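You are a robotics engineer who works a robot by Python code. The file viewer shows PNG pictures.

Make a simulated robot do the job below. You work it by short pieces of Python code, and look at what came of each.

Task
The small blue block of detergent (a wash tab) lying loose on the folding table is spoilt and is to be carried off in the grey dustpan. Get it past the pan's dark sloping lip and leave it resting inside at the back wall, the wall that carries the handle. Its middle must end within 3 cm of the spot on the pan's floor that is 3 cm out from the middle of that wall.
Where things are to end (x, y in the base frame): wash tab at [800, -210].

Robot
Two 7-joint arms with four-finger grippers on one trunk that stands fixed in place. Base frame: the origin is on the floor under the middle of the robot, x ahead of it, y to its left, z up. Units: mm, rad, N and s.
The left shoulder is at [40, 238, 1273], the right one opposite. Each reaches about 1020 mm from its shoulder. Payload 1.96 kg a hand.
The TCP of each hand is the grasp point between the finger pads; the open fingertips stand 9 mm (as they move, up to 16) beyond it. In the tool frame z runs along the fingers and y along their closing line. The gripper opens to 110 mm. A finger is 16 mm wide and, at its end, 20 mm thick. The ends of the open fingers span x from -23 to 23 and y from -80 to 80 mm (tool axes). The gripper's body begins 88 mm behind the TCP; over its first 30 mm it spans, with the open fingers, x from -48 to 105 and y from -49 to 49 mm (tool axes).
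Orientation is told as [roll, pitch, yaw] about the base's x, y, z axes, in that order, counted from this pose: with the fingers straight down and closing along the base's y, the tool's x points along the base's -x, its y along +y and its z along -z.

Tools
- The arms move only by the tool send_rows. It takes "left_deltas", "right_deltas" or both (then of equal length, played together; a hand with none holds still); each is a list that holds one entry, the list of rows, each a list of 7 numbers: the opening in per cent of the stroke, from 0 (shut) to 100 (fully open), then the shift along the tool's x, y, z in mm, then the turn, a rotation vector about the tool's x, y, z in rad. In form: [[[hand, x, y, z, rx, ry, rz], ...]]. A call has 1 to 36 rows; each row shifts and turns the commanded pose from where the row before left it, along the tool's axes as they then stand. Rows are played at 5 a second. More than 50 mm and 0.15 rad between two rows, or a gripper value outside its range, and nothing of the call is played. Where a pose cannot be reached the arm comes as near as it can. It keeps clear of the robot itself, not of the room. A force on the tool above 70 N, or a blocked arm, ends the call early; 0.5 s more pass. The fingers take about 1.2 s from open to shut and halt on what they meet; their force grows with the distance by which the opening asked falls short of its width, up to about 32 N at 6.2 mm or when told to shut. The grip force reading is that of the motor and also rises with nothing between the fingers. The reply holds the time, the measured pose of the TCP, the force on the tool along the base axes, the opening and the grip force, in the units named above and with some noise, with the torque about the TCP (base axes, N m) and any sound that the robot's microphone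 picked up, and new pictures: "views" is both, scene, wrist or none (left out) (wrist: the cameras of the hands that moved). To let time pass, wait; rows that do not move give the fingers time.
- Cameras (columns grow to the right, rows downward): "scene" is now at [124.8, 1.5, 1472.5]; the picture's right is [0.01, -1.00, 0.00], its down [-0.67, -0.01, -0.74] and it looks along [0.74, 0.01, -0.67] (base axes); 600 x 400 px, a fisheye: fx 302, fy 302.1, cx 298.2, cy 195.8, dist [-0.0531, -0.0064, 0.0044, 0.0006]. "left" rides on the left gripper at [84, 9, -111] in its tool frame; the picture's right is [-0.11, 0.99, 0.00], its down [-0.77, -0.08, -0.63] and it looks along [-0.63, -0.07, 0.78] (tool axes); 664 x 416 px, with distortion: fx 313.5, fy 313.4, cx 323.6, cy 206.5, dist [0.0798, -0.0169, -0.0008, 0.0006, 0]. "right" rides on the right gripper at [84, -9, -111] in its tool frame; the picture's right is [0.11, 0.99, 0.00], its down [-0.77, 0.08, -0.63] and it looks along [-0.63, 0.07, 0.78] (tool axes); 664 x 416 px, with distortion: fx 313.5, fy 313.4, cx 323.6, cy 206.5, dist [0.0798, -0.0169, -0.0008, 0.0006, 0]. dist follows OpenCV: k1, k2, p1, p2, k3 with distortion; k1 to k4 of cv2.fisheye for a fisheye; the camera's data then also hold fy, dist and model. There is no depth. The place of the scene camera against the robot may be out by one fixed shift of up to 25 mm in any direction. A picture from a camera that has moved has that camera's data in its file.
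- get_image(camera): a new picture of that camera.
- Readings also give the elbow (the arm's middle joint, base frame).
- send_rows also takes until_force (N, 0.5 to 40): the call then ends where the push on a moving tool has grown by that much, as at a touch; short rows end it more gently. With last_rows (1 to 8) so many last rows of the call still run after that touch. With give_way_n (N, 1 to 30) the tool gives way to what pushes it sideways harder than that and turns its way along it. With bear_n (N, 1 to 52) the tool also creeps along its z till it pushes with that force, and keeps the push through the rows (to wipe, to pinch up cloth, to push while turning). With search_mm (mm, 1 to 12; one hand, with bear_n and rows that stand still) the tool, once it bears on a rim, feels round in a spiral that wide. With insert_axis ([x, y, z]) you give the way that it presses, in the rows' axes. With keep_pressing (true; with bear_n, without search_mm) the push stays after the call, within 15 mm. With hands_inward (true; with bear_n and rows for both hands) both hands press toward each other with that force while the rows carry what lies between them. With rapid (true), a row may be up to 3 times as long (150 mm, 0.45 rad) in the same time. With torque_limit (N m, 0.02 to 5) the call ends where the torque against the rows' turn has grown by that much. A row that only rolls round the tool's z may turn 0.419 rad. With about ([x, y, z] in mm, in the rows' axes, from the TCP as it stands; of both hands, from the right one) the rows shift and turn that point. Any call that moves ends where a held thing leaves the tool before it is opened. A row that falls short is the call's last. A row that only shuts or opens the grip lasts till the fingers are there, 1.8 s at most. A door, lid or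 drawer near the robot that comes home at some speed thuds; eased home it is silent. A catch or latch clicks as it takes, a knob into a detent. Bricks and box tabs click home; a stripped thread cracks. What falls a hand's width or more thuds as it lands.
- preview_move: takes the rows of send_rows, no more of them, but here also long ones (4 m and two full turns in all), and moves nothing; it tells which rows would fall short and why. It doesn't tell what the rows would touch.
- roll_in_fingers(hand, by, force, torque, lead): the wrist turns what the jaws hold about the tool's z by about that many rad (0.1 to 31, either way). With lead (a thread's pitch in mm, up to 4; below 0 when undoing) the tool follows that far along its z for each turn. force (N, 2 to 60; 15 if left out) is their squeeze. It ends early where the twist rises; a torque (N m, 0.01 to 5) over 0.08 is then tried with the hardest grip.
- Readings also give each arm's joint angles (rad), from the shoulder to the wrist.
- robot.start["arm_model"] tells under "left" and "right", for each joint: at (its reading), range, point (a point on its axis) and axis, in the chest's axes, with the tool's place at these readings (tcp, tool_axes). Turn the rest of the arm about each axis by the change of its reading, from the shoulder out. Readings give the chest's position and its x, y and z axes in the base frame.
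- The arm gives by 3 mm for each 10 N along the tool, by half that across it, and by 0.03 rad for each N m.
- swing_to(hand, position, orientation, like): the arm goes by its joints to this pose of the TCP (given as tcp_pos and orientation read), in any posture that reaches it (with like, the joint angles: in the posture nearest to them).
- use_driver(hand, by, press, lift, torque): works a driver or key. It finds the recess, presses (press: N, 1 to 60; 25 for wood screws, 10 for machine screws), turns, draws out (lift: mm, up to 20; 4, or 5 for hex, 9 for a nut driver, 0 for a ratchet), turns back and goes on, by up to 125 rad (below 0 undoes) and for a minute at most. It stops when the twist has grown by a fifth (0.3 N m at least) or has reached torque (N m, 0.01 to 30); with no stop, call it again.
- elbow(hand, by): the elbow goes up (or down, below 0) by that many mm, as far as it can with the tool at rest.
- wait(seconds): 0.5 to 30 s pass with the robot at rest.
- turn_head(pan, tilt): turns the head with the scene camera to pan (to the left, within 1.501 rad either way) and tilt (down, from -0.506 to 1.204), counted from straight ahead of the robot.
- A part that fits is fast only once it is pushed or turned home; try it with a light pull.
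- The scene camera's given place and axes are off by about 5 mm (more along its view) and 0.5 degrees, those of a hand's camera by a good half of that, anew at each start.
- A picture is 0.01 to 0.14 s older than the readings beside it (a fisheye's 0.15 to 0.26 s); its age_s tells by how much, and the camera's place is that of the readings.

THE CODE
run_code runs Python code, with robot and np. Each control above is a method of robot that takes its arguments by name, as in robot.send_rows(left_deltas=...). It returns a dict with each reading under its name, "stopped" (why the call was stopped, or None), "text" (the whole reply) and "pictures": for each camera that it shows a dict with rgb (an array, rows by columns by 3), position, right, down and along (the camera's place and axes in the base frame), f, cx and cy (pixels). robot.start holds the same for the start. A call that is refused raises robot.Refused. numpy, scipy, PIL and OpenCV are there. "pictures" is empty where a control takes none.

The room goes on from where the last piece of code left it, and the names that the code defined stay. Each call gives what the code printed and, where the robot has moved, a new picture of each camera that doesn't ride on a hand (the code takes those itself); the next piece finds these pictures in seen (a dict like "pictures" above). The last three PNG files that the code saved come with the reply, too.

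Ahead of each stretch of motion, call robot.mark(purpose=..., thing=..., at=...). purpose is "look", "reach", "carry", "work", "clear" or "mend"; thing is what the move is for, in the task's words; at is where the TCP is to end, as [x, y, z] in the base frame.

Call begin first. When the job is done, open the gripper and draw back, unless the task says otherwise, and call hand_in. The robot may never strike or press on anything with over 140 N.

Request:
begin()

```text
The code runs in /workdir/runs/start0.
time_s: 0.0
left_tcp_pos: [444.2, -47.3, 1111.5]
left_orientation: [-0.001, 0.0, -0.46]
left_ft_force: [0.2, 1.0, -0.3]
left_ft_torque: [0.05, -0.01, -0.03]
left_width: 109.8
left_grip_force: 0.1
left_joint angles: [1.794, 0.206, -1.637, 1.962, -1.923, 1.77, -2.41]
left_elbow: [468.4, 295.3, 1368.9]
right_tcp_pos: [267.9, -635.2, 1072.4]
right_orientation: [0.001, 0.0, 0.0]
right_ft_force: [-0.2, 0.4, 0.2]
right_ft_torque: [0.04, 0.01, 0.01]
right_width: 110.0
right_grip_force: 0.2
right_joint angles: [1.431, 0.208, 1.401, 2.098, 0.766, 2.276, 0.024]
right_elbow: [463.5, -365.9, 1221.9]
chest position: [-0.5, 0.0, 1273.7]
chest axes: [[1.0, 0.0, 0.0], [0.0, 1.0, 0.0], [0.0, 0.0, 1.0]]
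head pan, tilt: [0.014, 0.735]
at 0 s; pictures: scene
```

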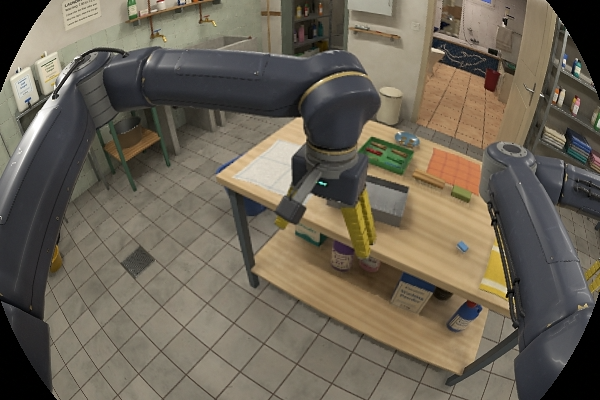

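```python
from PIL import Image
import cv2
print(robot.start.keys())
print(robot.start['text'])
def save(p,name,s=2,box=None):
    im=Image.fromarray(p['rgb'])
    if box: im=im.crop(box)
    im=im.resize((int(im.width*s),int(im.height*s)),Image.LANCZOS); im.save(name)
P={}
for c in ['scene','left','right']:
    r=robot.get_image(camera=c)
    P[c]=r['pictures'][c]
    print({k:v for k,v in P[c].items() if k!='rgb'})
save(P['scene'],'s.png',4,(280,100,560,340))
save(P['left'],'l.png');save(P['right'],'r.png')
print(robot.start['arm_model'])
```

```text
dict_keys(['stopped', 'text', 'time_s', 'left_tcp_pos', 'left_orientation', 'left_ft_force', 'left_ft_torque', 'left_width', 'left_grip_force', 'left_joint angles', 'left_elbow', 'right_tcp_pos', 'right_orientation', 'right_ft_force', 'right_ft_torque', 'right_width', 'right_grip_force', 'right_joint angles', 'right_elbow', 'chest position', 'chest axes', 'head pan, tilt', 'pictures', 'arm_model'])
time_s: 0.0
left_tcp_pos: [444.2, -47.3, 1111.5]
left_orientation: [-0.001, 0.0, -0.46]
left_ft_force: [0.2, 1.0, -0.3]
left_ft_torque: [0.05, -0.01, -0.03]
left_width: 109.8
left_grip_force: 0.1
left_joint angles: [1.794, 0.206, -1.637, 1.962, -1.923, 1.77, -2.41]
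left_elbow: [468.4, 295.3, 1368.9]
right_tcp_pos: [267.9, -635.2, 1072.4]
right_orientation: [0.001, 0.0, 0.0]
right_ft_force: [-0.2, 0.4, 0.2]
right_ft_torque: [0.04, 0.01, 0.01]
right_width: 110.0
right_grip_force: 0.2
right_joint angles: [1.431, 0.208, 1.401, 2.098, 0.766, 2.276, 0.024]
right_elbow: [463.5, -365.9, 1221.9]
chest position: [-0.5, 0.0, 1273.7]
chest axes: [[1.0, 0.0, 0.0], [0.0, 1.0, 0.0], [0.0, 0.0, 1.0]]
head pan, tilt: [0.014, 0.735]
{'position': array([ 124.8,    1.5, 1472.5]), 'right': array([ 0.0143, -0.9999,  0.    ]), 'down': array([-0.6698, -0.0096, -0.7425]), 'along': array([ 0.7424,  0.0106, -0.6698]), 'f': 302.0, 'cx': 298.2, 'cy': 195.8, 'fy': 302.1, 'dist': array([-0.0531, -0.0064,  0.0044,  0.0006]), 'model': 'fisheye', 'age_s': 0.189}
{'position': array([3.7310e+02, 1.0000e-01, 1.2242e+03]), 'right': array([ 0.5364,  0.8439, -0.001 ]), 'down': array([ 0.6556, -0.416 ,  0.6301]), 'along': array([ 0.5315, -0.3387, -0.7765]), 'f': 313.5, 'cx': 323.6, 'cy': 206.5, 'fy': 313.4, 'dist': array([ 0.0798, -0.0169, -0.0008,  0.0006,  0.    ]), 'model': 'radial', 'age_s': 0.046}
{'position': array([ 182.9, -644.1, 1182.4]), 'right': array([-1.083e-01,  9.941e-01, -1.000e-04]), 'down': array([0.7724, 0.0841, 0.6294]), 'along': array([ 0.6258,  0.0681, -0.777 ]), 'f': 313.5, 'cx': 323.6, 'cy': 206.5, 'fy': 313.4, 'dist': array([ 0.0798, -0.0169, -0.0008,  0.0006,  0.    ]), 'model': 'radial', 'age_s': 0.025}
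{'left': {'at': [1.79455, 0.20577, -1.63764, 1.96123, -1.92335, 1.76976, -2.41117], 'range': [[-1.15192, 2.96706], [-0.40143, 2.56563], [-2.56563, 2.56563], [0.03491, 2.51327], [-2.86234, 2.86234], [-2.86234, 2.86234], [-3.00197, 3.00197]], 'point': [[40.0, 161.1, 0.0], [40.0, 238.3, 0.0], [166.7, 265.4, 28.8], [469.5, 296.4, 95.5], [483.1, 182.5, 90.7], [444.4, -46.6, 67.1], [444.4, -46.6, 12.1]], 'axis': [[0.0, -1.0, 0.0], [-0.2219, 0.0, 0.9751], [-0.9545, -0.2043, -0.2172], [0.2081, 0.0655, -0.9759], [0.1658, 0.981, 0.1012], [0.8041, 0.3225, 0.4994], [0.0006, 0.0008, 1.0]], 'slides': [False, False, False, False, False, False, False], 'tcp': [444.3, -46.8, -160.7], 'tool_axes': [[-0.8964, 0.4432, 0.0002], [0.4432, 0.8964, -0.001], [-0.0006, -0.0008, -1.0]]}, 'right': {'at': [1.43169, 0.20857, 1.40237, 2.09719, 0.76585, 2.27626, 0.02478], 'range': [[-1.15192, 2.96706], [-0.40143, 2.56563], [-2.56563, 2.56563], [0.03491, 2.51327], [-2.86234, 2.86234], [-2.86234, 2.86234], [-3.00197, 3.00197]], 'point': [[40.0, -161.1, 0.0], [40.0, -238.3, 0.0], [168.6, -265.8, -18.0], [462.8, -361.8, -53.6], [417.1, -464.0, -28.3], [267.3, -634.5, 26.9], [267.3, -634.5, -28.1]], 'axis': [[0.0, -1.0, 0.0], [-0.1386, 0.0, -0.9903], [0.9689, -0.207, -0.1356], [-0.171, -0.164, -0.9715], [-0.6414, -0.73, 0.2362], [0.0214, -0.8658, -0.5], [0.0, -0.0002, -1.0]], 'slides': [False, False, False, False, False, False, False], 'tcp': [267.3, -634.5, -201.0], 'tool_axes': [[-1.0, 0.0, 0.0], [0.0, 1.0, -0.0002], [0.0, -0.0002, -1.0]]}}
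at 0 s; pictures: s.png, l.png, r.png
```

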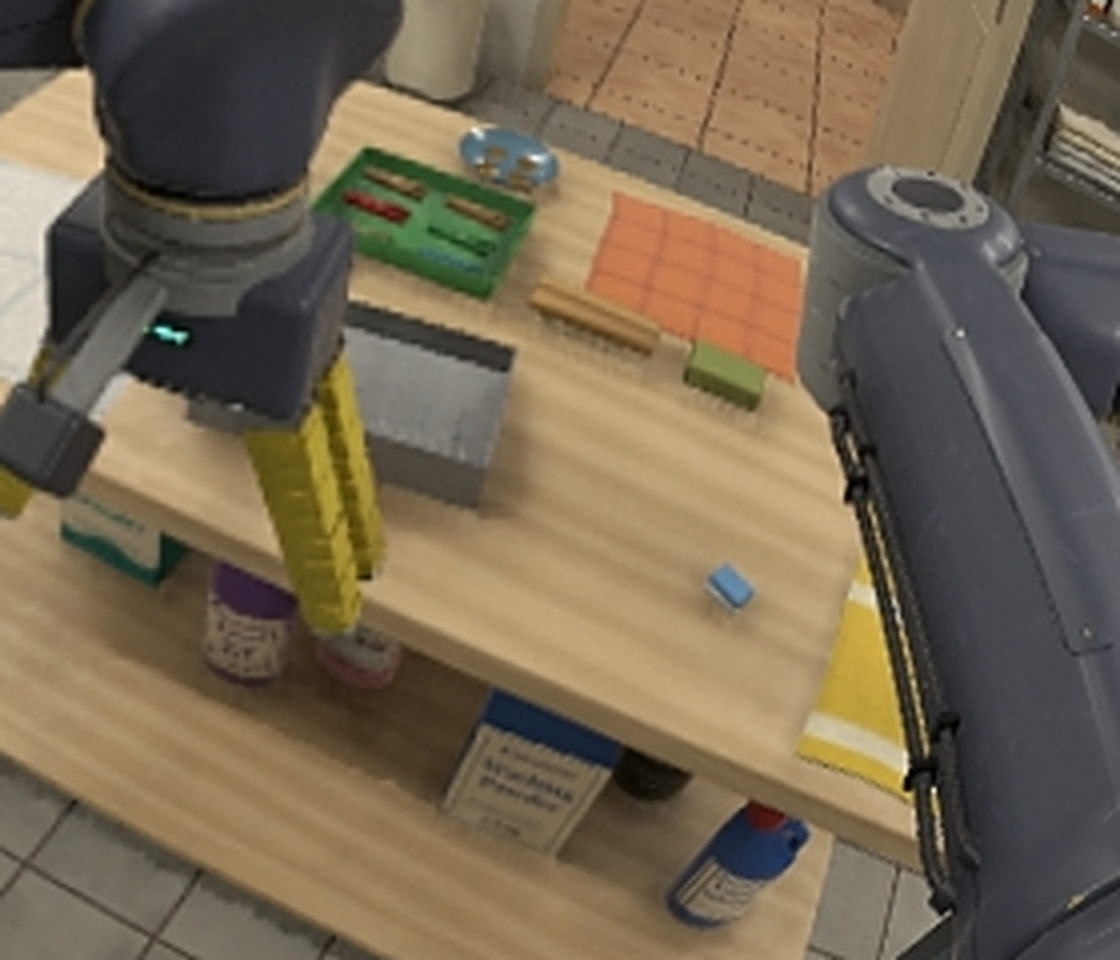

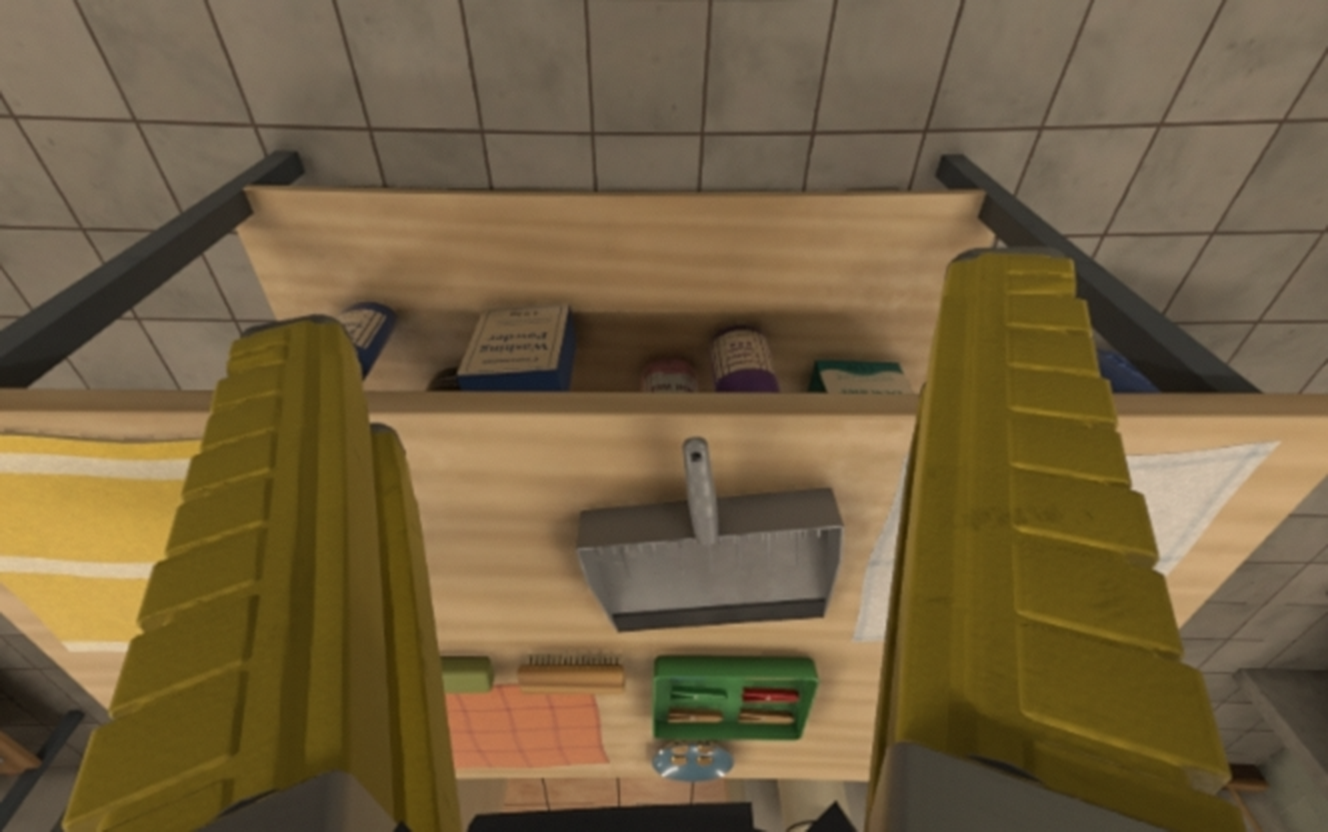

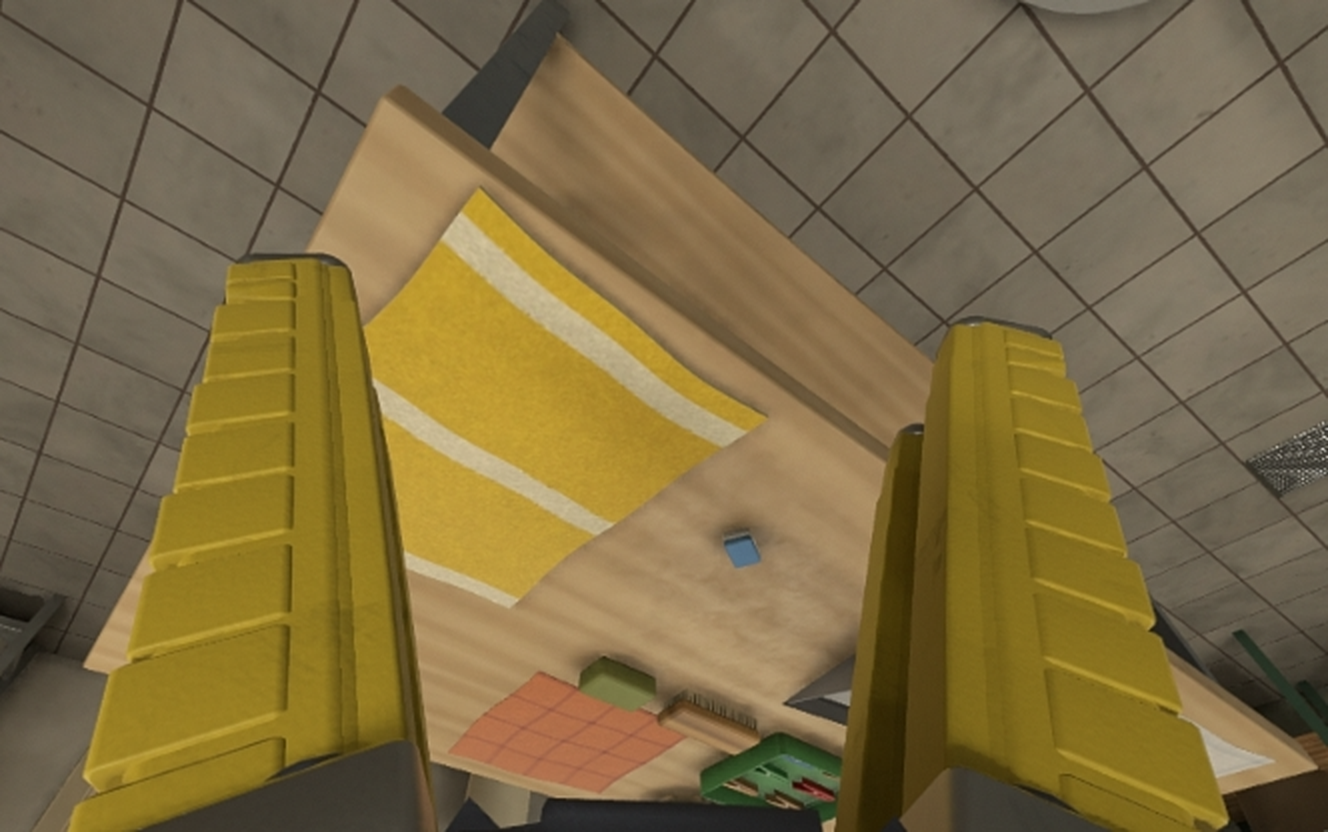

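```python
def ray(p,uv):
    K=np.array([[p['f'],0,p['cx']],[0,p['fy'],p['cy']],[0,0,1.]])
    pt=np.array(uv,float).reshape(1,1,2)
    if p['model']=='fisheye': n=cv2.fisheye.undistortPoints(pt,K,np.array(p['dist'],float))[0,0]
    else: n=cv2.undistortPoints(pt,K,np.array(p['dist'],float))[0,0]
    d=n[0]*p['right']+n[1]*p['down']+p['along']
    return np.array(p['position'],float),d/np.linalg.norm(d)
def proj(p,X):
    X=np.array(X,float).reshape(-1,3)-p['position']
    c=np.stack([X@p['right'],X@p['down'],X@p['along']],1)
    K=np.array([[p['f'],0,p['cx']],[0,p['fy'],p['cy']],[0,0,1.]])
    if p['model']=='fisheye': return cv2.fisheye.projectPoints(c.reshape(-1,1,3),np.zeros(3),np.zeros(3),K,np.array(p['dist'],float))[0].reshape(-1,2)
    return cv2.projectPoints(c,np.zeros(3),np.zeros(3),K,np.array(p['dist'],float))[0].reshape(-1,2)
def onz(p,uv,z):
    o,d=ray(p,uv); return o+d*(z-o[2])/d[2]
def tri(*obs):
    A=np.zeros((3,3));b=np.zeros(3);R=[ray(p,uv) for p,uv in obs]
    for o,d in R:
        M=np.eye(3)-np.outer(d,d);A+=M;b+=M@o
    X=np.linalg.solve(A,b)
    return X.round(1),[round(float(np.linalg.norm(np.cross(X-o,d))),1) for o,d in R]
np.set_printoptions(suppress=True,precision=3)
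save(P['scene'],'s.png',8,(350,160,490,270))
save(P['left'],'l.png',6,(270,200,450,330));save(P['right'],'r.png',8,(330,250,450,370))
```

```text
at 0 s; pictures: s.png, l.png, r.png
```

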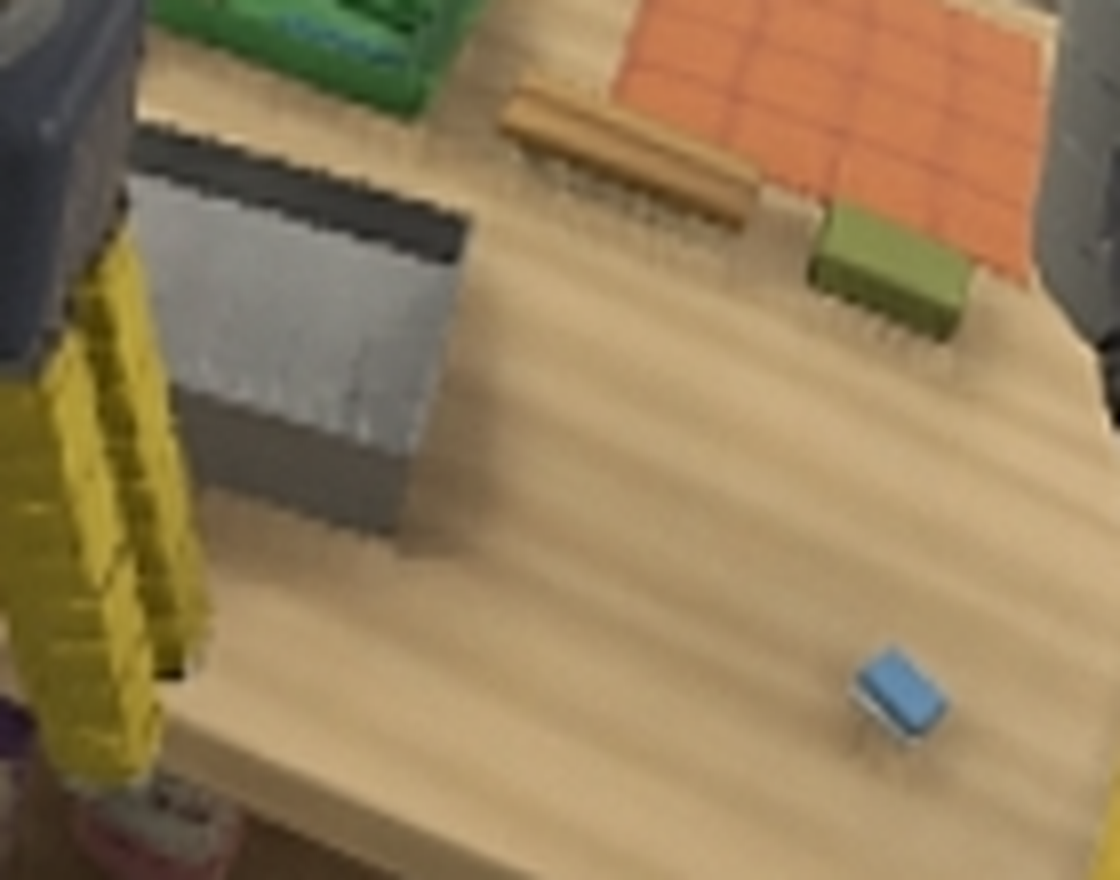

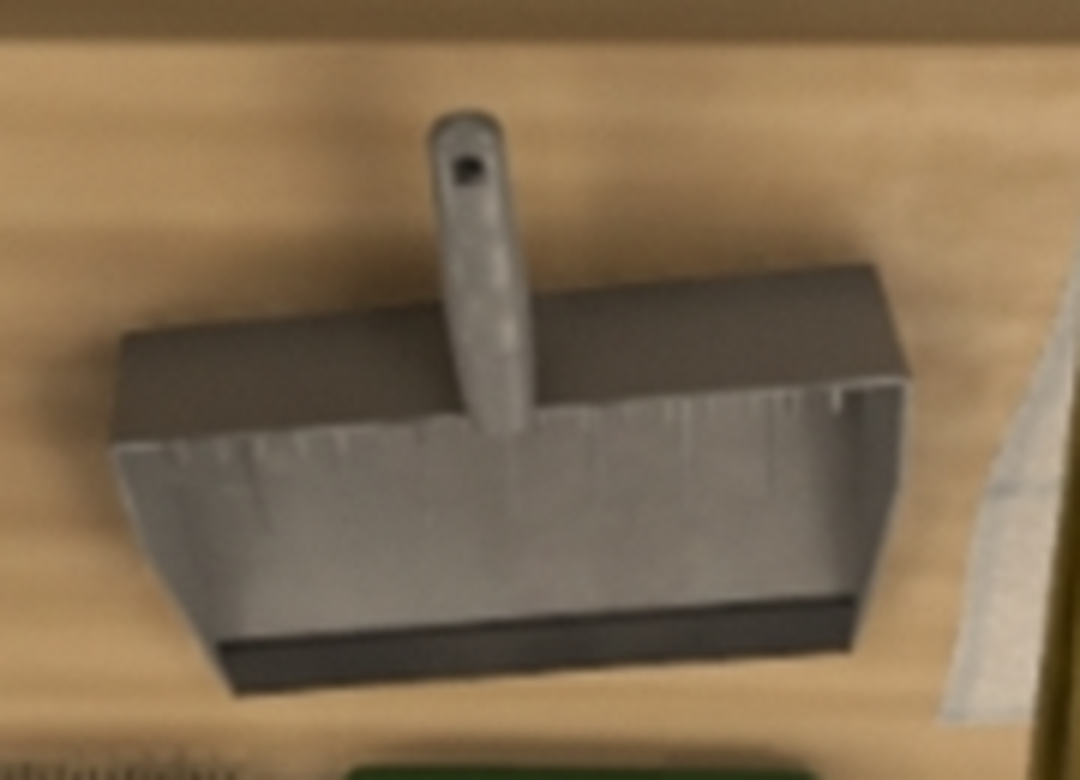

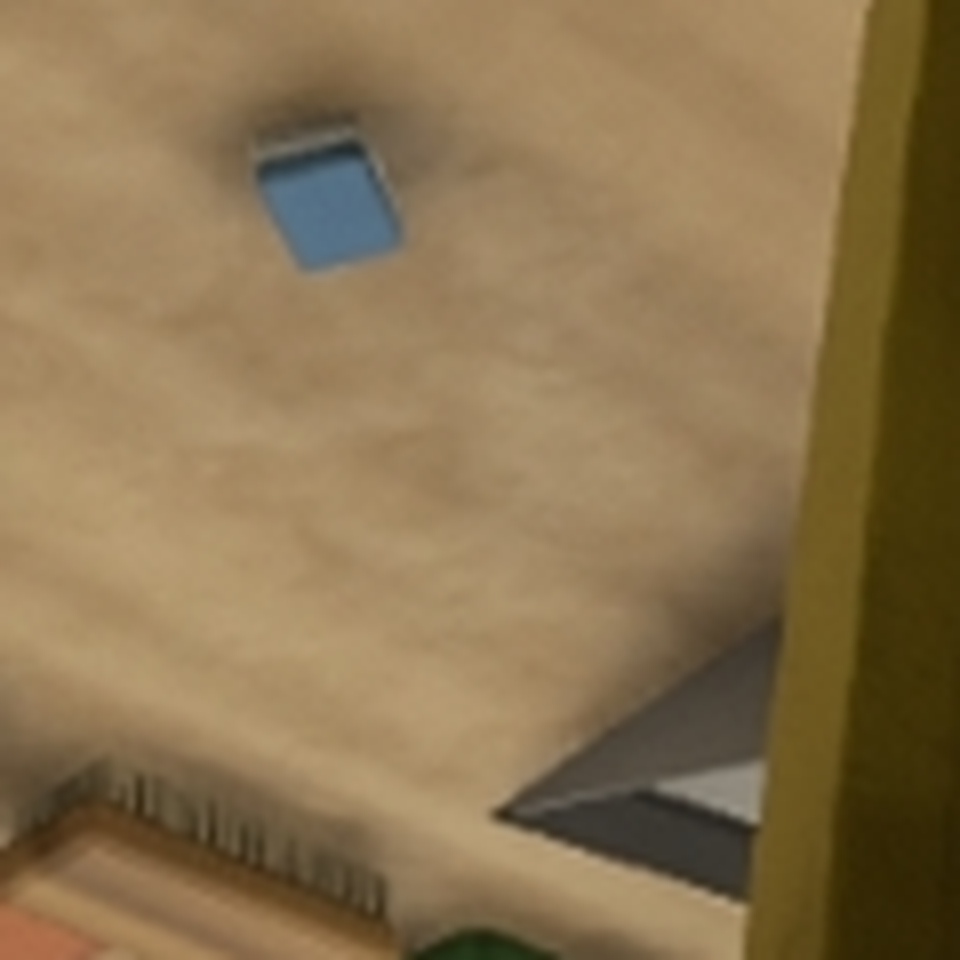

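```python
S,L,Rr=P['scene'],P['left'],P['right']
def px(x,y,s,o=(0,0)): return (o[0]+(x+.5)/s-.5,o[1]+(y+.5)/s-.5)
s8=lambda x,y:(S,px(x,y,8,(350,160)))
s4=lambda x,y:(S,px(x,y,4,(280,100)))
l6=lambda x,y:(L,px(x,y,6,(270,200)))
l2=lambda x,y:(L,px(x,y,2))
r8=lambda x,y:(Rr,px(x,y,8,(330,250)))
r2=lambda x,y:(Rr,px(x,y,2))
print('lip corner',tri(l6(234,697),r8(492,816)),tri(l6(234,697),r8(492,816),s8(472,215)))
print('orange corner',tri(l2(607,763),s4(615,192)))
print('yellow corner',tri(r2(768,416),s4(797,755)))
print('yellow corner2',tri(r2(513,607),l2(190,660)))
print('tab top',tri(r8(333,212),s8(903,686)))
print('back bottom',tri(l6(122,335),s8(395,538)))
print('back top',tri(l6(114,447),s8(415,456)))
for z in (820,830,840,850):
    print(z)
    for n,o in dict(bR=l6(122,335),bL=l6(873,263),lipR=l6(234,697),lipL=l6(853,651)).items(): print(n,onz(*o,z))
    print('tab',[onz(*r8(*q),z+14)[:2] for q in [(264,183),(362,156),(404,245),(305,273)]])
```

```text
lip corner (array([ 929.5, -396.9,  799.1]), [0.7, 0.7]) (array([ 931.5, -395.1,  797.3]), [3.2, 0.9, 3.9])
orange corner (array([1169.5, -576.6,  821.8]), [0.2, 0.2])
yellow corner (array([ 482. , -516.1,  798.9]), [1.7, 1.7])
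yellow corner2 (array([ 635.8, -703.8,  879.3]), [3.5, 3.5])
tab top (array([ 639. , -505.2,  808.1]), [1.0, 1.0])
back bottom (array([ 721.6, -299.3,  811.8]), [1.4, 1.4])
back top (array([ 716.4, -293.3,  862.7]), [1.6, 1.6])
820
bR [ 716.412 -294.26   820.   ]
bL [812.011 -82.135 820.   ]
lipR [ 903.133 -378.013  820.   ]
lipL [ 998.522 -166.989  820.   ]
tab [array([ 601.003, -531.406]), array([ 589.913, -512.458]), array([ 618.092, -497.232]), array([ 630.261, -516.789])]
830
bR [ 707.918 -286.978  830.   ]
bL [801.152 -80.101 830.   ]
lipR [ 890.02  -368.659  830.   ]
lipL [ 983.049 -162.855  830.   ]
tab [array([ 589.003, -534.64 ]), array([ 578.231, -516.237]), array([ 605.601, -501.447]), array([ 617.421, -520.443])]
840
bR [ 699.425 -279.695  840.   ]
bL [790.293 -78.066 840.   ]
lipR [ 876.907 -359.304  840.   ]
lipL [ 967.576 -158.721  840.   ]
tab [array([ 577.002, -537.875]), array([ 566.548, -520.015]), array([ 593.11 , -505.663]), array([ 604.58 , -524.097])]
850
bR [ 690.931 -272.413  850.   ]
bL [779.434 -76.032 850.   ]
lipR [ 863.794 -349.949  850.   ]
lipL [ 952.103 -154.588  850.   ]
tab [array([ 565.001, -541.109]), array([ 554.866, -523.794]), array([ 580.619, -509.878]), array([ 591.74 , -527.752])]
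at 0 s; pictures: none, as the robot has not moved
```

```python
z=799
C={n:onz(*o,z) for n,o in dict(bR=l6(122,335),bL=l6(873,263),lipR=l6(234,697),lipL=l6(853,651)).items()}
print(C)
mb=(C['bR']+C['bL'])/2; ml=(C['lipR']+C['lipL'])/2
w=C['bL']-C['bR'];print('w',np.linalg.norm(w),np.degrees(np.arctan2(w[1],w[0]))-90)
u=(ml-mb);print(np.linalg.norm(u),np.degrees(np.arctan2(u[1],u[0])));u/=np.linalg.norm(u)
print('mid back',mb,'goal',mb+32*u)
for h in (40,50,55,60,65,70): print(h,onz(*l6(114,447),z+h),onz(*l6(909,380),z+h))
for h in (50,60,70,80,90,100): print('handle',h,onz(*l6(465,115),z+h),onz(*l6(503,433),z+h))
T=np.array([onz(*r8(*q),z+14) for q in [(264,183),(362,156),(404,245),(305,273)]]);print(T,T.mean(0))
for i in range(4):
    d=T[(i+1)%4]-T[i];print(np.linalg.norm(d),np.degrees(np.arctan2(d[1],d[0])))
T=np.array([onz(*s8(*q),z+12) for q in [(857,675),(897,646),(950,700),(912,730)]]);print(T,T.mean(0))
for i in range(4):
    d=T[(i+1)%4]-T[i];print(np.linalg.norm(d),np.degrees(np.arctan2(d[1],d[0])))
print(onz(*r8(252,140),z),onz(*r8(352,116),z))
```

```text
{'bR': array([ 734.249, -309.554,  799.   ]), 'bL': array([834.814, -86.408, 799.   ]), 'lipR': array([ 930.671, -397.658,  799.   ]), 'lipL': array([1031.015, -175.67 ,  799.   ])}
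w 244.76017290732 -24.259678780842904
215.41363494626626 -24.310912597802556
mid back [ 784.531 -197.981  799.   ] goal [ 813.694 -211.155  799.   ]
40 [ 741.234 -313.545  839.   ] [844.746 -88.67  839.   ]
50 [ 731.677 -305.402  849.   ] [832.502 -86.366 849.   ]
55 [ 726.899 -301.331  854.   ] [826.38  -85.214 854.   ]
60 [ 722.12 -297.26  859.  ] [820.258 -84.061 859.   ]
65 [ 717.342 -293.189  864.   ] [814.136 -82.909 864.   ]
70 [ 712.563 -289.118  869.   ] [808.014 -81.757 869.   ]
handle 50 [ 671.116 -145.488  849.   ] [ 790.362 -200.351  849.   ]
handle 60 [ 663.173 -141.608  859.   ] [ 779.241 -195.009  859.   ]
handle 70 [ 655.23  -137.728  869.   ] [ 768.12  -189.666  869.   ]
handle 80 [ 647.287 -133.847  879.   ] [ 756.999 -184.324  879.   ]
handle 90 [ 639.344 -129.967  889.   ] [ 745.878 -178.981  889.   ]
handle 100 [ 631.401 -126.087  899.   ] [ 734.757 -173.639  899.   ]
[[ 626.205 -524.613  813.   ]
 [ 614.446 -504.524  813.   ]
 [ 644.324 -488.379  813.   ]
 [ 657.226 -509.115  813.   ]] [ 635.55  -506.658  813.   ]
23.27754720322984 120.34179873700616
33.96055258198485 28.38500482370238
24.422845184123716 -58.10930023063379
34.676994390956246 -153.45456964092224
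[[ 642.447 -482.229  811.   ]
 [ 655.753 -506.912  811.   ]
 [ 626.828 -522.344  811.   ]
 [ 613.658 -498.355  811.   ]] [ 634.671 -502.46   811.   ]
28.040860029130123 -61.67081021807556
32.783888869018384 -151.91873221054837
27.36663559379766 118.76807733155191
32.997516963695254 29.255008653902788
[ 628.151 -525.662  799.   ] [ 617.263 -504.409  799.   ]
at 0 s; pictures: none, as the robot has not moved
```

```python
from scipy.spatial.transform import Rotation as Ro, Slerp
R0=np.diag([-1.,1,-1])
def Rm(o): return Ro.from_euler('xyz',o).as_matrix()@R0
def Ryl(yaw,lean=0):  # lean>0: body leans to tool -x (away from the camera side)
    return Rm([0,np.radians(lean),np.radians(yaw)])
def rows_from(p,R,poses):
    out=[]
    for g,q,Q in poses:
        out.append([float(g),*map(float,R.T@(np.array(q)-p)),*map(float,Ro.from_matrix(R.T@Q).as_rotvec())]);p=np.array(q,float);R=Q
    return out
p0=np.array(robot.start['right_tcp_pos']);Rs=Rm(robot.start['right_orientation'])
print(Ryl(155.7,7))
for lean in (0,4,6,8,10):
    way=[(50,[610,-520,920],Ryl(28.5,4)),(50,[635,-505,815],Ryl(28.5,4)),(20,[635,-505,900],Ryl(40,4)),(20,[730,-360,930],Ryl(100,5)),(20,[810,-214,900],Ryl(155.7,lean)),(20,[810,-214,815],Ryl(155.7,lean))]
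    r=robot.preview_move(right_deltas=[rows_from(p0,Rs,way)])
    print(lean,r['text'])
```

```text
[[ 0.905 -0.412  0.111]
 [-0.408 -0.911 -0.05 ]
 [ 0.122  0.    -0.993]]
0 right hand would fall short: row 6 (row 6: the arm is stretched; short by 54.0 mm and 0.0 rad; no clear posture reaches the last pose from here; it does with the tool turned by [0.192, -0.489, 0.0] rad about the base axes)
4 every row is in reach
6 every row is in reach
8 every row is in reach
10 every row is in reach
at 0 s; pictures: scene
```

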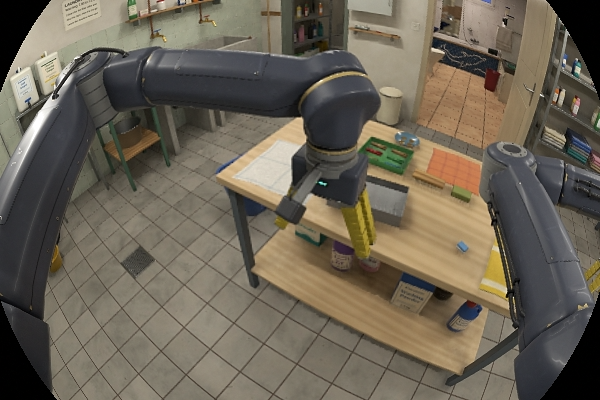

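```python
from scipy.interpolate import BPoly
cmd={'p':p0.copy(),'R':Rs.copy(),'g':100.}
def plan(ctrl,R1,g1,n,rot=(0,1),gr=(0,1)):
    pts=np.array([cmd['p']]+[np.array(c,float) for c in ctrl])
    B=BPoly(pts[:,None,:],[0,1]);tt=np.linspace(0,1,400);X=B(tt)
    s=np.r_[0,np.cumsum(np.linalg.norm(np.diff(X,axis=0),axis=1))];s/=s[-1]
    v=np.minimum(1,np.minimum(np.arange(n)+.7,n-np.arange(n)-.3)/3);f=np.cumsum(v)/v.sum()
    sl=Slerp([0,1],Ro.from_matrix([cmd['R'],R1]));out=[]
    for a in f:
        b=np.clip((a-rot[0])/(rot[1]-rot[0]),0,1);c=np.clip((a-gr[0])/(gr[1]-gr[0]),0,1)
        out.append((cmd['g']+(g1-cmd['g'])*c,B(np.interp(a,s,tt)),sl(b).as_matrix()))
    return out
def check(poses):
    rows=rows_from(cmd['p'],cmd['R'],poses);a=np.array(rows)
    print('max step',np.linalg.norm(a[:,1:4],axis=1).max(),np.linalg.norm(a[:,4:],axis=1).max())
    t=robot.preview_move(right_deltas=[rows])['text'];print(t);return 'every row is in reach' in t
def go(poses,**k):
    r=robot.send_rows(right_deltas=[rows_from(cmd['p'],cmd['R'],poses)],**k)
    cmd['g'],cmd['p'],cmd['R']=poses[-1][0],np.array(poses[-1][1],float),poses[-1][2]
    if r['stopped']: cmd['p']=np.array(r['right_tcp_pos']);cmd['R']=Rm(r['right_orientation'])
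    print('stopped',r['stopped']);print('\n'.join(l for l in r['text'].split('\n') if not l.startswith(('left','chest','head'))));return r
pre=[636,-505,880]
ps=plan([[590,-522,1000],pre],Ryl(28.5,5),50,15,rot=(0,.9),gr=(0,.7))
if check(ps):
    robot.mark(purpose='reach',thing='wash tab',at=pre)
    r=go(ps)
    A=robot.get_image(camera='right')['pictures']['right'];save(A,'r.png')
```

```text
max step 36.16709287654983 0.04524225662324133
every row is in reach
stopped None
time_s: 3.4
right_tcp_pos: [635.1, -503.2, 878.8]
right_orientation: [-0.002, 0.092, 0.498]
right_ft_force: [0.0, 0.6, 0.2]
right_ft_torque: [-0.01, -0.01, -0.01]
right_width: 55.5
right_grip_force: 2.8
right_joint angles: [0.977, -0.037, 0.935, 1.22, 1.405, 2.337, 0.878]
right_elbow: [419.9, -249.6, 1042.5]
right joints allow a turn about the tool's z of: [2.094, -4.014]
at 3 s; pictures: scene, r.png
```

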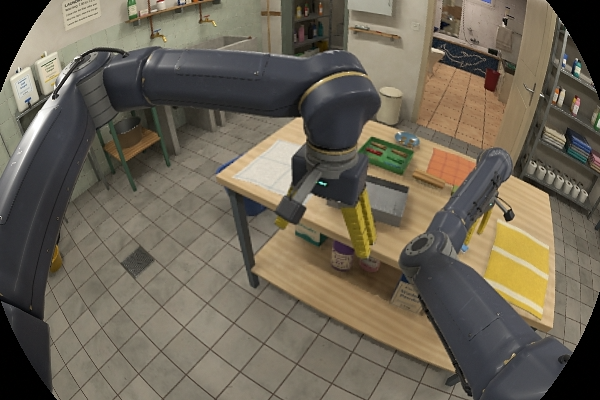

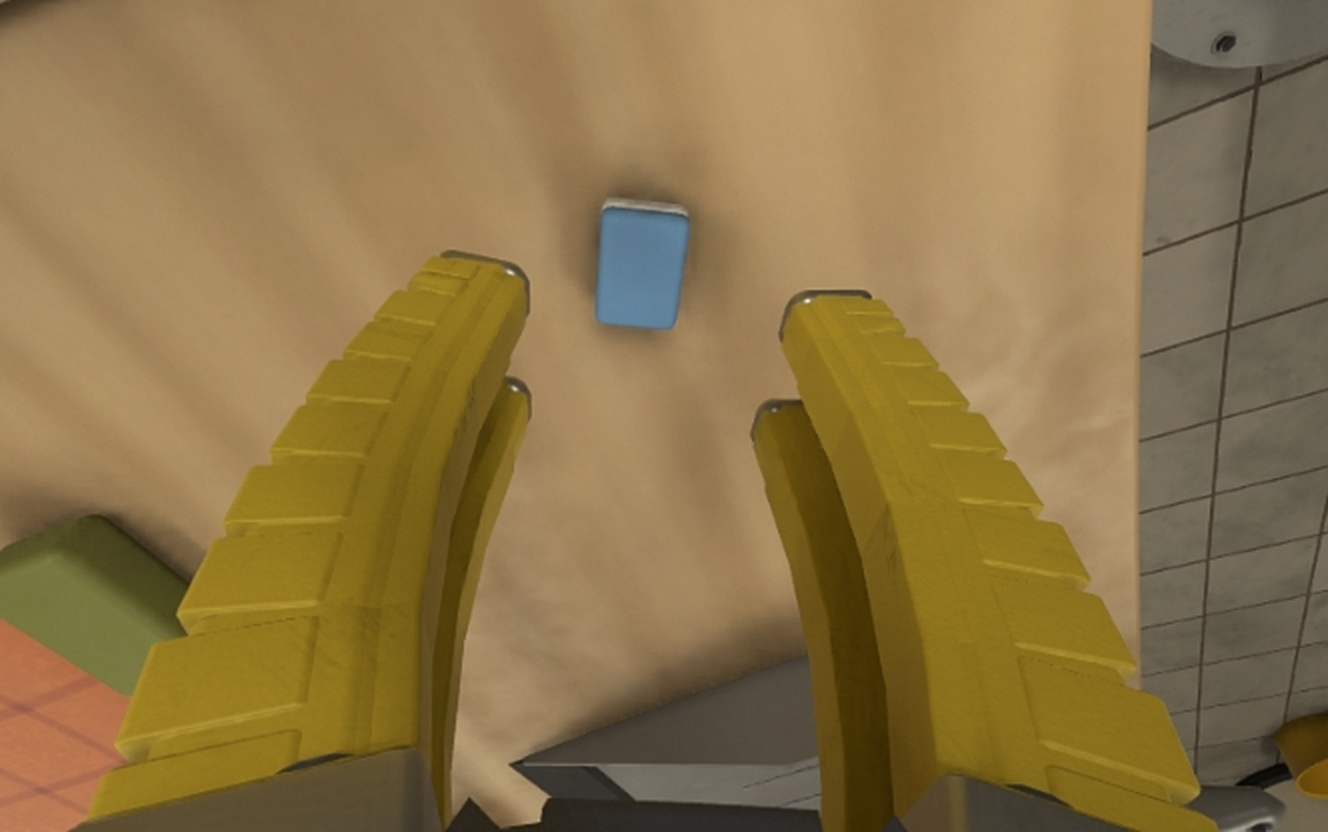

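```python
rr=robot.get_image(camera='right');A=rr['pictures']['right'];print(rr['text'])
save(A,'r.png',10,(280,85,365,180))
a2=lambda x,y:(A,px(x,y,2))
for a,b in zip([(602,208),(690,216),(676,331),(595,323)],[(264,183),(362,156),(404,245),(305,273)]): print(tri(a2(*a),r8(*b)))
print('lip',tri(a2(512,764),l6(234,697)),tri(a2(512,764),r8(492,816)))
print('centre',tri(a2(640,272),r8(333,212)),tri(a2(640,272),s8(903,686)))
```

```text
taken
(array([ 622.3, -525.6,  816.2]), [0.1, 0.1])
(array([ 609.9, -504.9,  817. ]), [1.1, 1.1])
(array([ 641.6, -487.4,  815.5]), [1.9, 1.9])
(array([ 654.2, -509.1,  815.3]), [0.9, 0.9])
lip (array([ 926.5, -394.8,  801.6]), [0.4, 0.4]) (array([ 901.3, -405.7,  814. ]), [1.1, 1.1])
centre (array([ 632.3, -506.8,  814.8]), [1.0, 1.0]) (array([ 635.4, -503.9,  809. ]), [1.4, 1.4])
at 3 s; pictures: r.png
```

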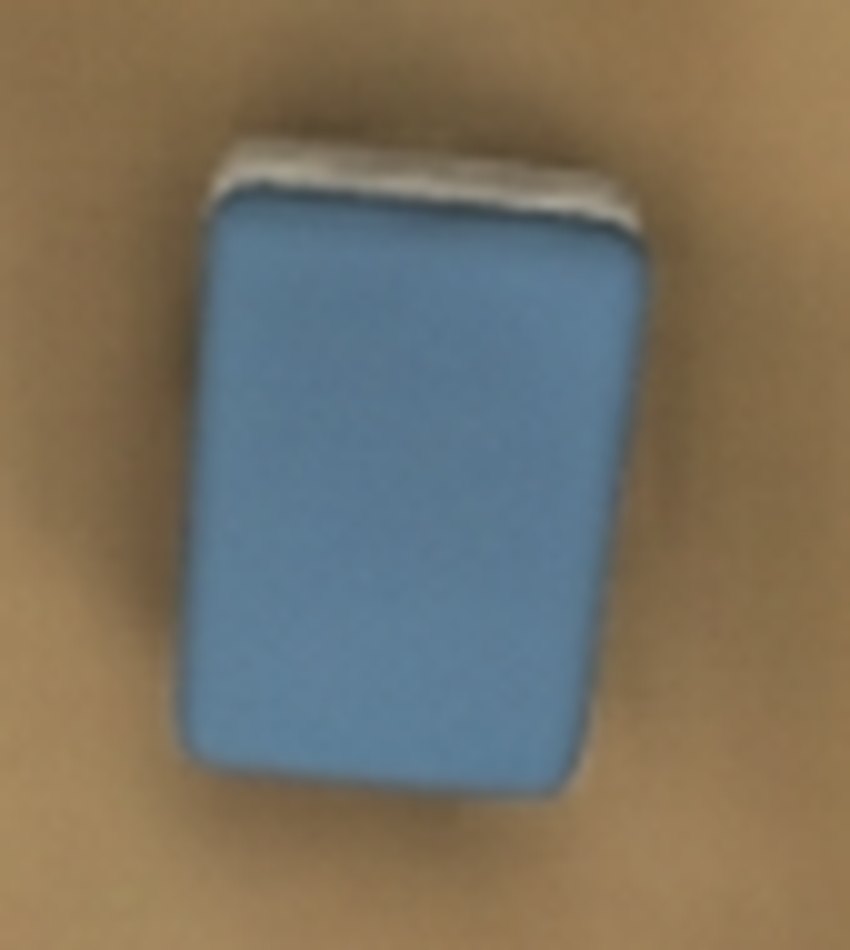

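```python
a10=lambda x,y:(A,px(x,y,10,(280,85)))
for zt in (812,815):
    T=np.array([onz(*a10(*q),zt) for q in [(209,198),(655,238),(580,803),(175,768)]]);print(T.mean(0))
    for i in range(4):
        d=T[(i+1)%4]-T[i];print(np.linalg.norm(d),np.degrees(np.arctan2(d[1],d[0])))
pm=np.array(r['right_tcp_pos']);Rmz=Rm(r['right_orientation'])
print(Rmz.T@(A['position']-pm))
def intool(p,pm,Rmz,uv,x):
    o,d=ray(p,uv);o=Rmz.T@(o-pm);d=Rmz.T@d;return o+d*(x-o[0])/d[0]
for q in [(480,254),(835,290),(529,290),(780,320)]: print(intool(A,pm,Rmz,px(*q,2),22))
for q in [(290,254),(1000,320)]: print(intool(Rr,p0,Rs,px(*q,2),22))
# table edge height from three views
for z in (795,800,805,810):
    e=np.array([onz(*l2(*q),z) for q in [(400,414),(900,414)]]);dd=(e[1]-e[0]);dd/=np.linalg.norm(dd);nn=np.array([dd[1],-dd[0],0])
    print(z,[round(float((onz(*o,z))@nn),1) for o in [l2(400,414),a2(1150,100),a2(1141,500),r2(385,96),s8(515,878)]])
```

```text
[ 633.324 -504.845  812.   ]
26.103562651466785 119.54934981855166
36.54173729404933 29.329361125783286
26.462211852156397 -60.93083076077606
36.32311216221488 -151.23625147049057
[ 632.357 -505.502  815.   ]
25.681630065505477 119.54934981855169
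35.951084212787734 29.329361125783336
26.03448213471855 -60.93083076077584
35.735992892351554 -151.2362514704907
[  84.923   -7.961 -111.454]
[ 22.    -37.365  16.052]
[22.    41.035 15.719]
[ 22.    -25.06    2.615]
[22.    26.054  0.203]
[ 22.    -73.228   8.681]
[22.    74.415 10.541]
795 [664.0, 656.5, 657.1, 659.1, 652.8]
800 [659.9, 659.5, 660.1, 657.0, 648.8]
805 [655.9, 662.4, 663.0, 655.0, 644.8]
810 [651.8, 665.4, 666.0, 652.9, 640.7]
at 3 s; pictures: none, as the robot has not moved
```

```python
gp=[634.3,-506.2,821]
ps=plan([gp],Ryl(29,4.5),42,6)
if check(ps):
    robot.mark(purpose='reach',thing='wash tab',at=gp)
    r=go(ps+[(19,np.array(gp),Ryl(29,4.5))],views='wrist')
    B=robot.get_image(camera='right')['pictures']['right'];save(B,'r.png')
    r_grasp=r
```

```text
max step 15.627357400020188 0.0032668205068258544
every row is in reach
stopped None
time_s: 6.4
right_tcp_pos: [633.7, -505.8, 819.9]
right_orientation: [0.002, 0.076, 0.506]
right_ft_force: [0.1, 0.5, 0.9]
right_ft_torque: [-0.02, -0.02, 0.01]
right_width: 24.6
right_grip_force: 14.5
right_joint angles: [0.904, -0.01, 0.927, 1.145, 1.597, 2.194, 1.025]
right_elbow: [400.9, -259.9, 1013.2]
right joints allow a turn about the tool's z of: [1.92, -4.014]
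at 6 s; pictures: scene, r.png
```

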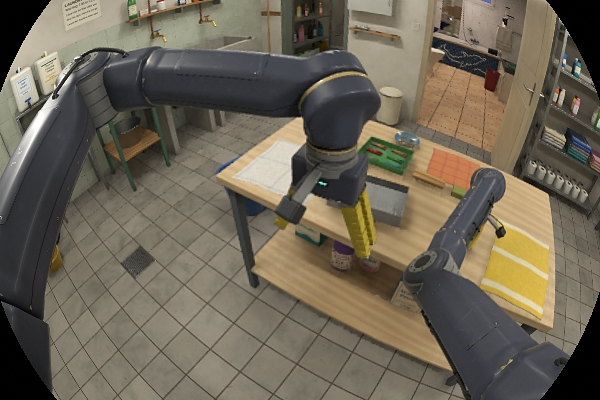

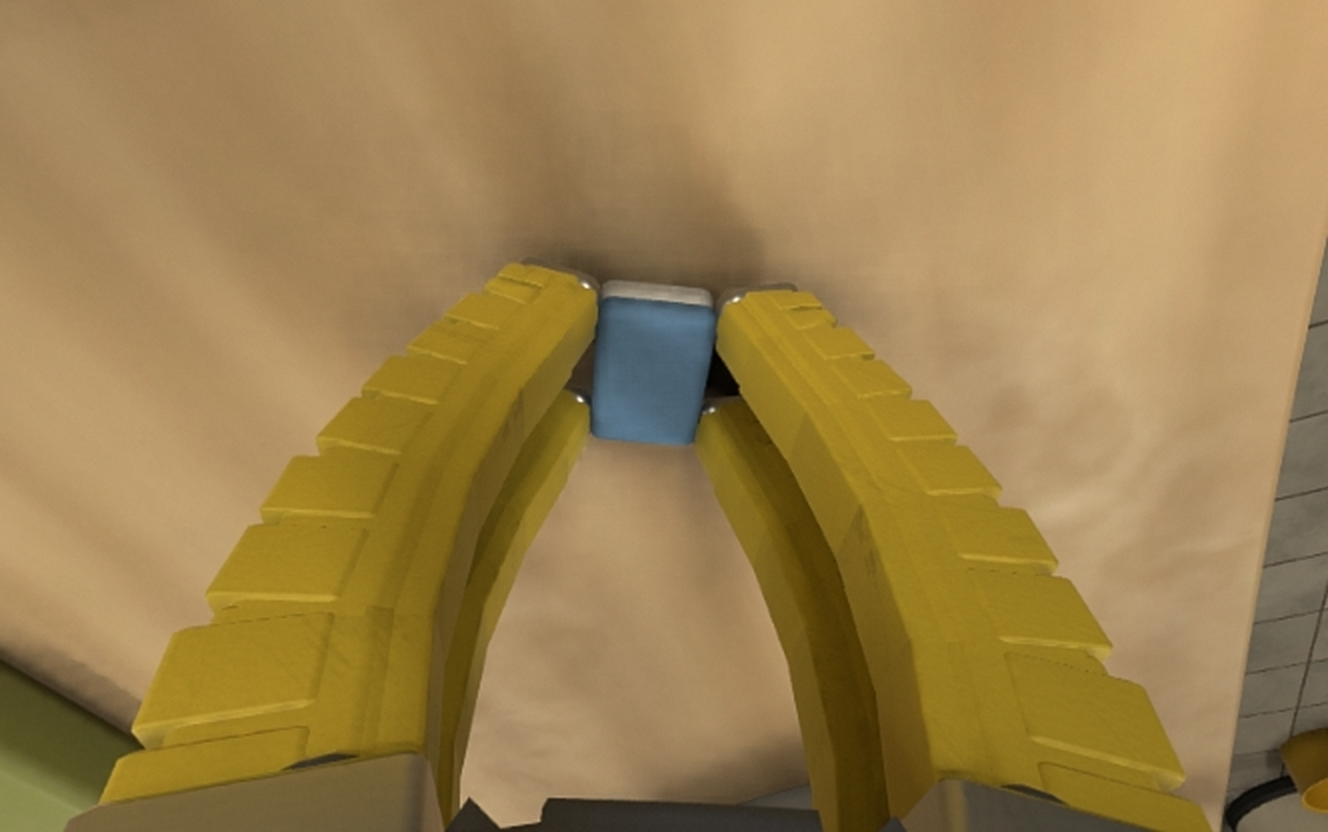

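```python
M=robot.start['arm_model']['right'];ch=np.array(robot.start['chest position'])
def fk(q,M=M):
    Rt=np.eye(3);t=np.zeros(3);pts=[];axs=[]
    for i in range(7):
        p=np.array(M['point'][i]);a=np.array(M['axis'][i]);a/=np.linalg.norm(a)
        pts.append(Rt@p+t+ch);axs.append(Rt@a)
        Q=Ro.from_rotvec(a*(q[i]-M['at'][i])).as_matrix()
        t=Rt@(p-Q@p)+t;Rt=Rt@Q
    return Rt@np.array(M['tcp'])+t+ch,Rt@np.array(M['tool_axes']).T,np.array(pts),np.array(axs)
def ik(q,p,R):
    q=np.array(q,float)
    for _ in range(100):
        x,Q,pts,axs=fk(q);e=np.r_[(p-x)/1000,Ro.from_matrix(R@Q.T).as_rotvec()]
        if np.linalg.norm(e)<1e-4:break
        J=np.r_[np.cross(axs,(x-pts)/1000).T,axs.T];q+=.5*J.T@np.linalg.solve(J@J.T+1e-5*np.eye(6),e)
    return q
def swivel(q):
    _,_,pts,_=fk(q);s,e,w=pts[1],pts[3],pts[5];u=(w-s)/np.linalg.norm(w-s);o=(e-s)-u*((e-s)@u)
    dn=np.array([0,0,-1.]);dn-=u*(dn@u);dn/=np.linalg.norm(dn);lf=np.cross(u,dn)
    return round(np.degrees(np.arctan2(o@lf,o@dn))),round(np.linalg.norm(o)),round(np.linalg.norm(w-s))
for q in (M['at'],[0.977,-0.037,0.935,1.22,1.405,2.337,0.878],r['right_joint angles']): print(fk(q)[0],swivel(q))
pl=np.array(r['left_tcp_pos']);Rl=Rm(r['left_orientation'])
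LH=np.array([pl+Rl@np.array([x,y,z]) for x in (-23,23) for y,z in ((-80,9),(-75,-40),(-55,-88))]+[pl+Rl@np.array([x,-49,z]) for x in(-48,48) for z in(-88,-140)])
def segd(a,b,X):
    t=np.clip((X-a)@(b-a)/((b-a)@(b-a)),0,1);return np.linalg.norm(X-a-t[:,None]*(b-a),axis=1).min()
hov=[822,-220,900]
ps=plan([[640,-505,925],[800,-400,945],hov],Ryl(155.7,6),19,21,rot=(.03,1))
check(ps)
q=r['right_joint angles']
for g,p,Q in ps+[(19,np.array([818,-215,823]),Ryl(155.7,6))]:
    q=ik(q,p,Q);pts=fk(q)[2]
    print(p.round(),pts[3].round(),swivel(q),round(min(segd(pts[1],pts[3],LH),segd(pts[3],pts[5],LH))),q.round(2))
```

```text
[ 266.8 -634.5 1072.7] (77, 314, 458)
[ 634.434 -503.064  879.645] (44, 194, 684)
[ 632.57  -506.004  821.474] (42, 181, 699)
max step 21.815342442949632 0.12390285474919656
every row is in reach
[ 635. -506.  826.] [ 402. -261. 1018.] (42, 181, 699) 155 [ 0.91 -0.01  0.92  1.14  1.59  2.2   1.02]
[ 637. -505.  838.] [ 405. -258. 1023.] (42, 183, 696) 150 [ 0.93 -0.01  0.92  1.16  1.55  2.23  0.96]
[ 643. -501.  856.] [ 411. -253. 1032.] (43, 186, 694) 141 [ 0.95 -0.03  0.91  1.17  1.51  2.26  0.83]
[ 654. -493.  874.] [ 418. -248. 1043.] (43, 186, 694) 131 [ 0.98 -0.04  0.91  1.17  1.48  2.27  0.71]
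[ 667. -483.  887.] [ 424. -242. 1053.] (44, 183, 697) 122 [ 1.   -0.05  0.89  1.15  1.47  2.27  0.61]
[ 682. -471.  898.] [ 430. -237. 1062.] (44, 178, 702) 113 [ 1.03 -0.06  0.88  1.13  1.47  2.26  0.52]
[ 696. -457.  907.] [ 434. -232. 1071.] (44, 173, 707) 106 [ 1.05 -0.07  0.86  1.1   1.47  2.24  0.45]
[ 711. -442.  913.] [ 438. -227. 1079.] (44, 167, 713) 99 [ 1.07 -0.08  0.85  1.06  1.49  2.22  0.38]
[ 725. -426.  917.] [ 441. -222. 1086.] (44, 160, 720) 94 [ 1.08 -0.09  0.84  1.02  1.51  2.2   0.32]
[ 739. -410.  920.] [ 444. -217. 1093.] (44, 152, 726) 89 [ 1.1  -0.1   0.82  0.98  1.53  2.17  0.26]
[ 752. -392.  922.] [ 447. -213. 1100.] (44, 145, 733) 84 [ 1.12 -0.11  0.81  0.94  1.56  2.14  0.2 ]
[ 765. -374.  923.] [ 449. -208. 1106.] (44, 137, 739) 80 [ 1.13 -0.12  0.8   0.89  1.58  2.1   0.14]
[ 776. -356.  922.] [ 451. -203. 1112.] (44, 128, 745) 77 [ 1.14 -0.13  0.79  0.85  1.61  2.06  0.09]
[ 786. -336.  921.] [ 453. -199. 1117.] (44, 120, 751) 74 [ 1.16 -0.14  0.78  0.8   1.64  2.03  0.03]
[ 795. -317.  919.] [ 454. -194. 1122.] (44, 111, 756) 72 [ 1.17 -0.15  0.77  0.75  1.67  1.99 -0.03]
[ 803. -297.  916.] [ 455. -190. 1127.] (44, 103, 761) 70 [ 1.18 -0.16  0.77  0.71  1.69  1.95 -0.09]
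[ 810. -276.  912.] [ 456. -185. 1131.] (44, 94, 766) 65 [ 1.19 -0.17  0.76  0.66  1.72  1.91 -0.15]
[ 816. -256.  908.] [ 457. -180. 1135.] (44, 86, 770) 60 [ 1.2  -0.18  0.76  0.62  1.74  1.87 -0.21]
[ 820. -237.  904.] [ 457. -176. 1138.] (45, 78, 773) 55 [ 1.2  -0.19  0.76  0.58  1.77  1.84 -0.27]
[ 821. -225.  901.] [ 458. -173. 1140.] (45, 74, 775) 52 [ 1.21 -0.2   0.76  0.55  1.78  1.82 -0.3 ]
[ 822. -220.  900.] [ 458. -172. 1141.] (45, 72, 775) 51 [ 1.21 -0.2   0.76  0.54  1.78  1.81 -0.32]
[ 818 -215  823] [ 465. -221. 1149.] (-133, 2, 789) 98 [ 1.23 -0.09  0.78  0.16  1.89  1.48 -0.02]
at 6 s; pictures: scene
```

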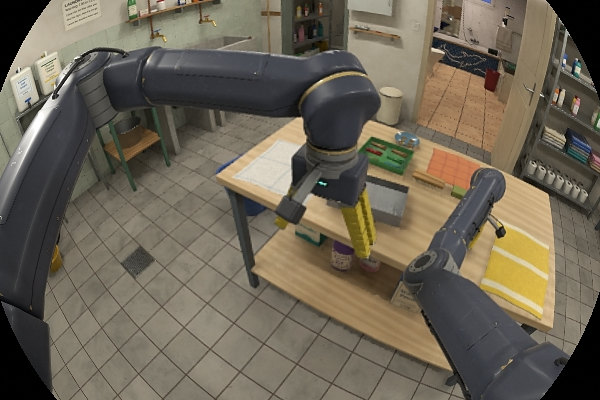

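```python
hov=[824,-219,893]
ps=plan([[640,-505,925],[805,-400,950],hov],Ryl(155.7,8),19,20,rot=(.03,1))
n=len(ps);v=np.zeros(n);v[2:14]=np.sin(np.linspace(.25,np.pi-.25,12));v/=v.sum()
lrows=[[100.,*map(float,Rl.T@np.array([0,90.,0])*a),0.,0.,0.] for a in v]
check(ps)
t=robot.preview_move(right_deltas=[rows_from(cmd['p'],cmd['R'],ps)],left_deltas=[lrows])['text'];print(t)
if 'every row is in reach' in t:
    robot.mark(purpose='carry',thing='wash tab',at=hov)
    r=go(ps,left_deltas=[lrows]);print(r['left_tcp_pos'],r['left_ft_force'])
    H=robot.get_image(camera='right')['pictures']['right'];save(H,'r.png')
    L2=robot.get_image(camera='left')['pictures']['left'];save(L2,'l.png')
```

```text
max step 23.315716183031565 0.13104634873941304
every row is in reach
every row is in reach
stopped stopped in row 10 (right hand): the held thing left the tool; the commanded pose is now the measured one
time_s: 8.6
right_tcp_pos: [733.4, -417.5, 918.8]
right_orientation: [-0.017, 0.111, 1.45]
right_ft_force: [0.7, 0.2, 0.4]
right_ft_torque: [-0.02, 0.01, 0.0]
right_width: 20.8
right_grip_force: 4.4
right_joint angles: [1.089, -0.108, 0.829, 1.012, 1.513, 2.159, 0.304]
right_elbow: [443.6, -212.5, 1090.5]
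right joints allow a turn about the tool's z of: [2.618, -3.316]
heard: thud
stopped in row 10 (right hand): the held thing left the tool; the commanded pose is now the measured one
[445.4, 9.7, 1111.9] [-0.7, -0.6, 0.1]
at 9 s; pictures: scene, r.png, l.png
```

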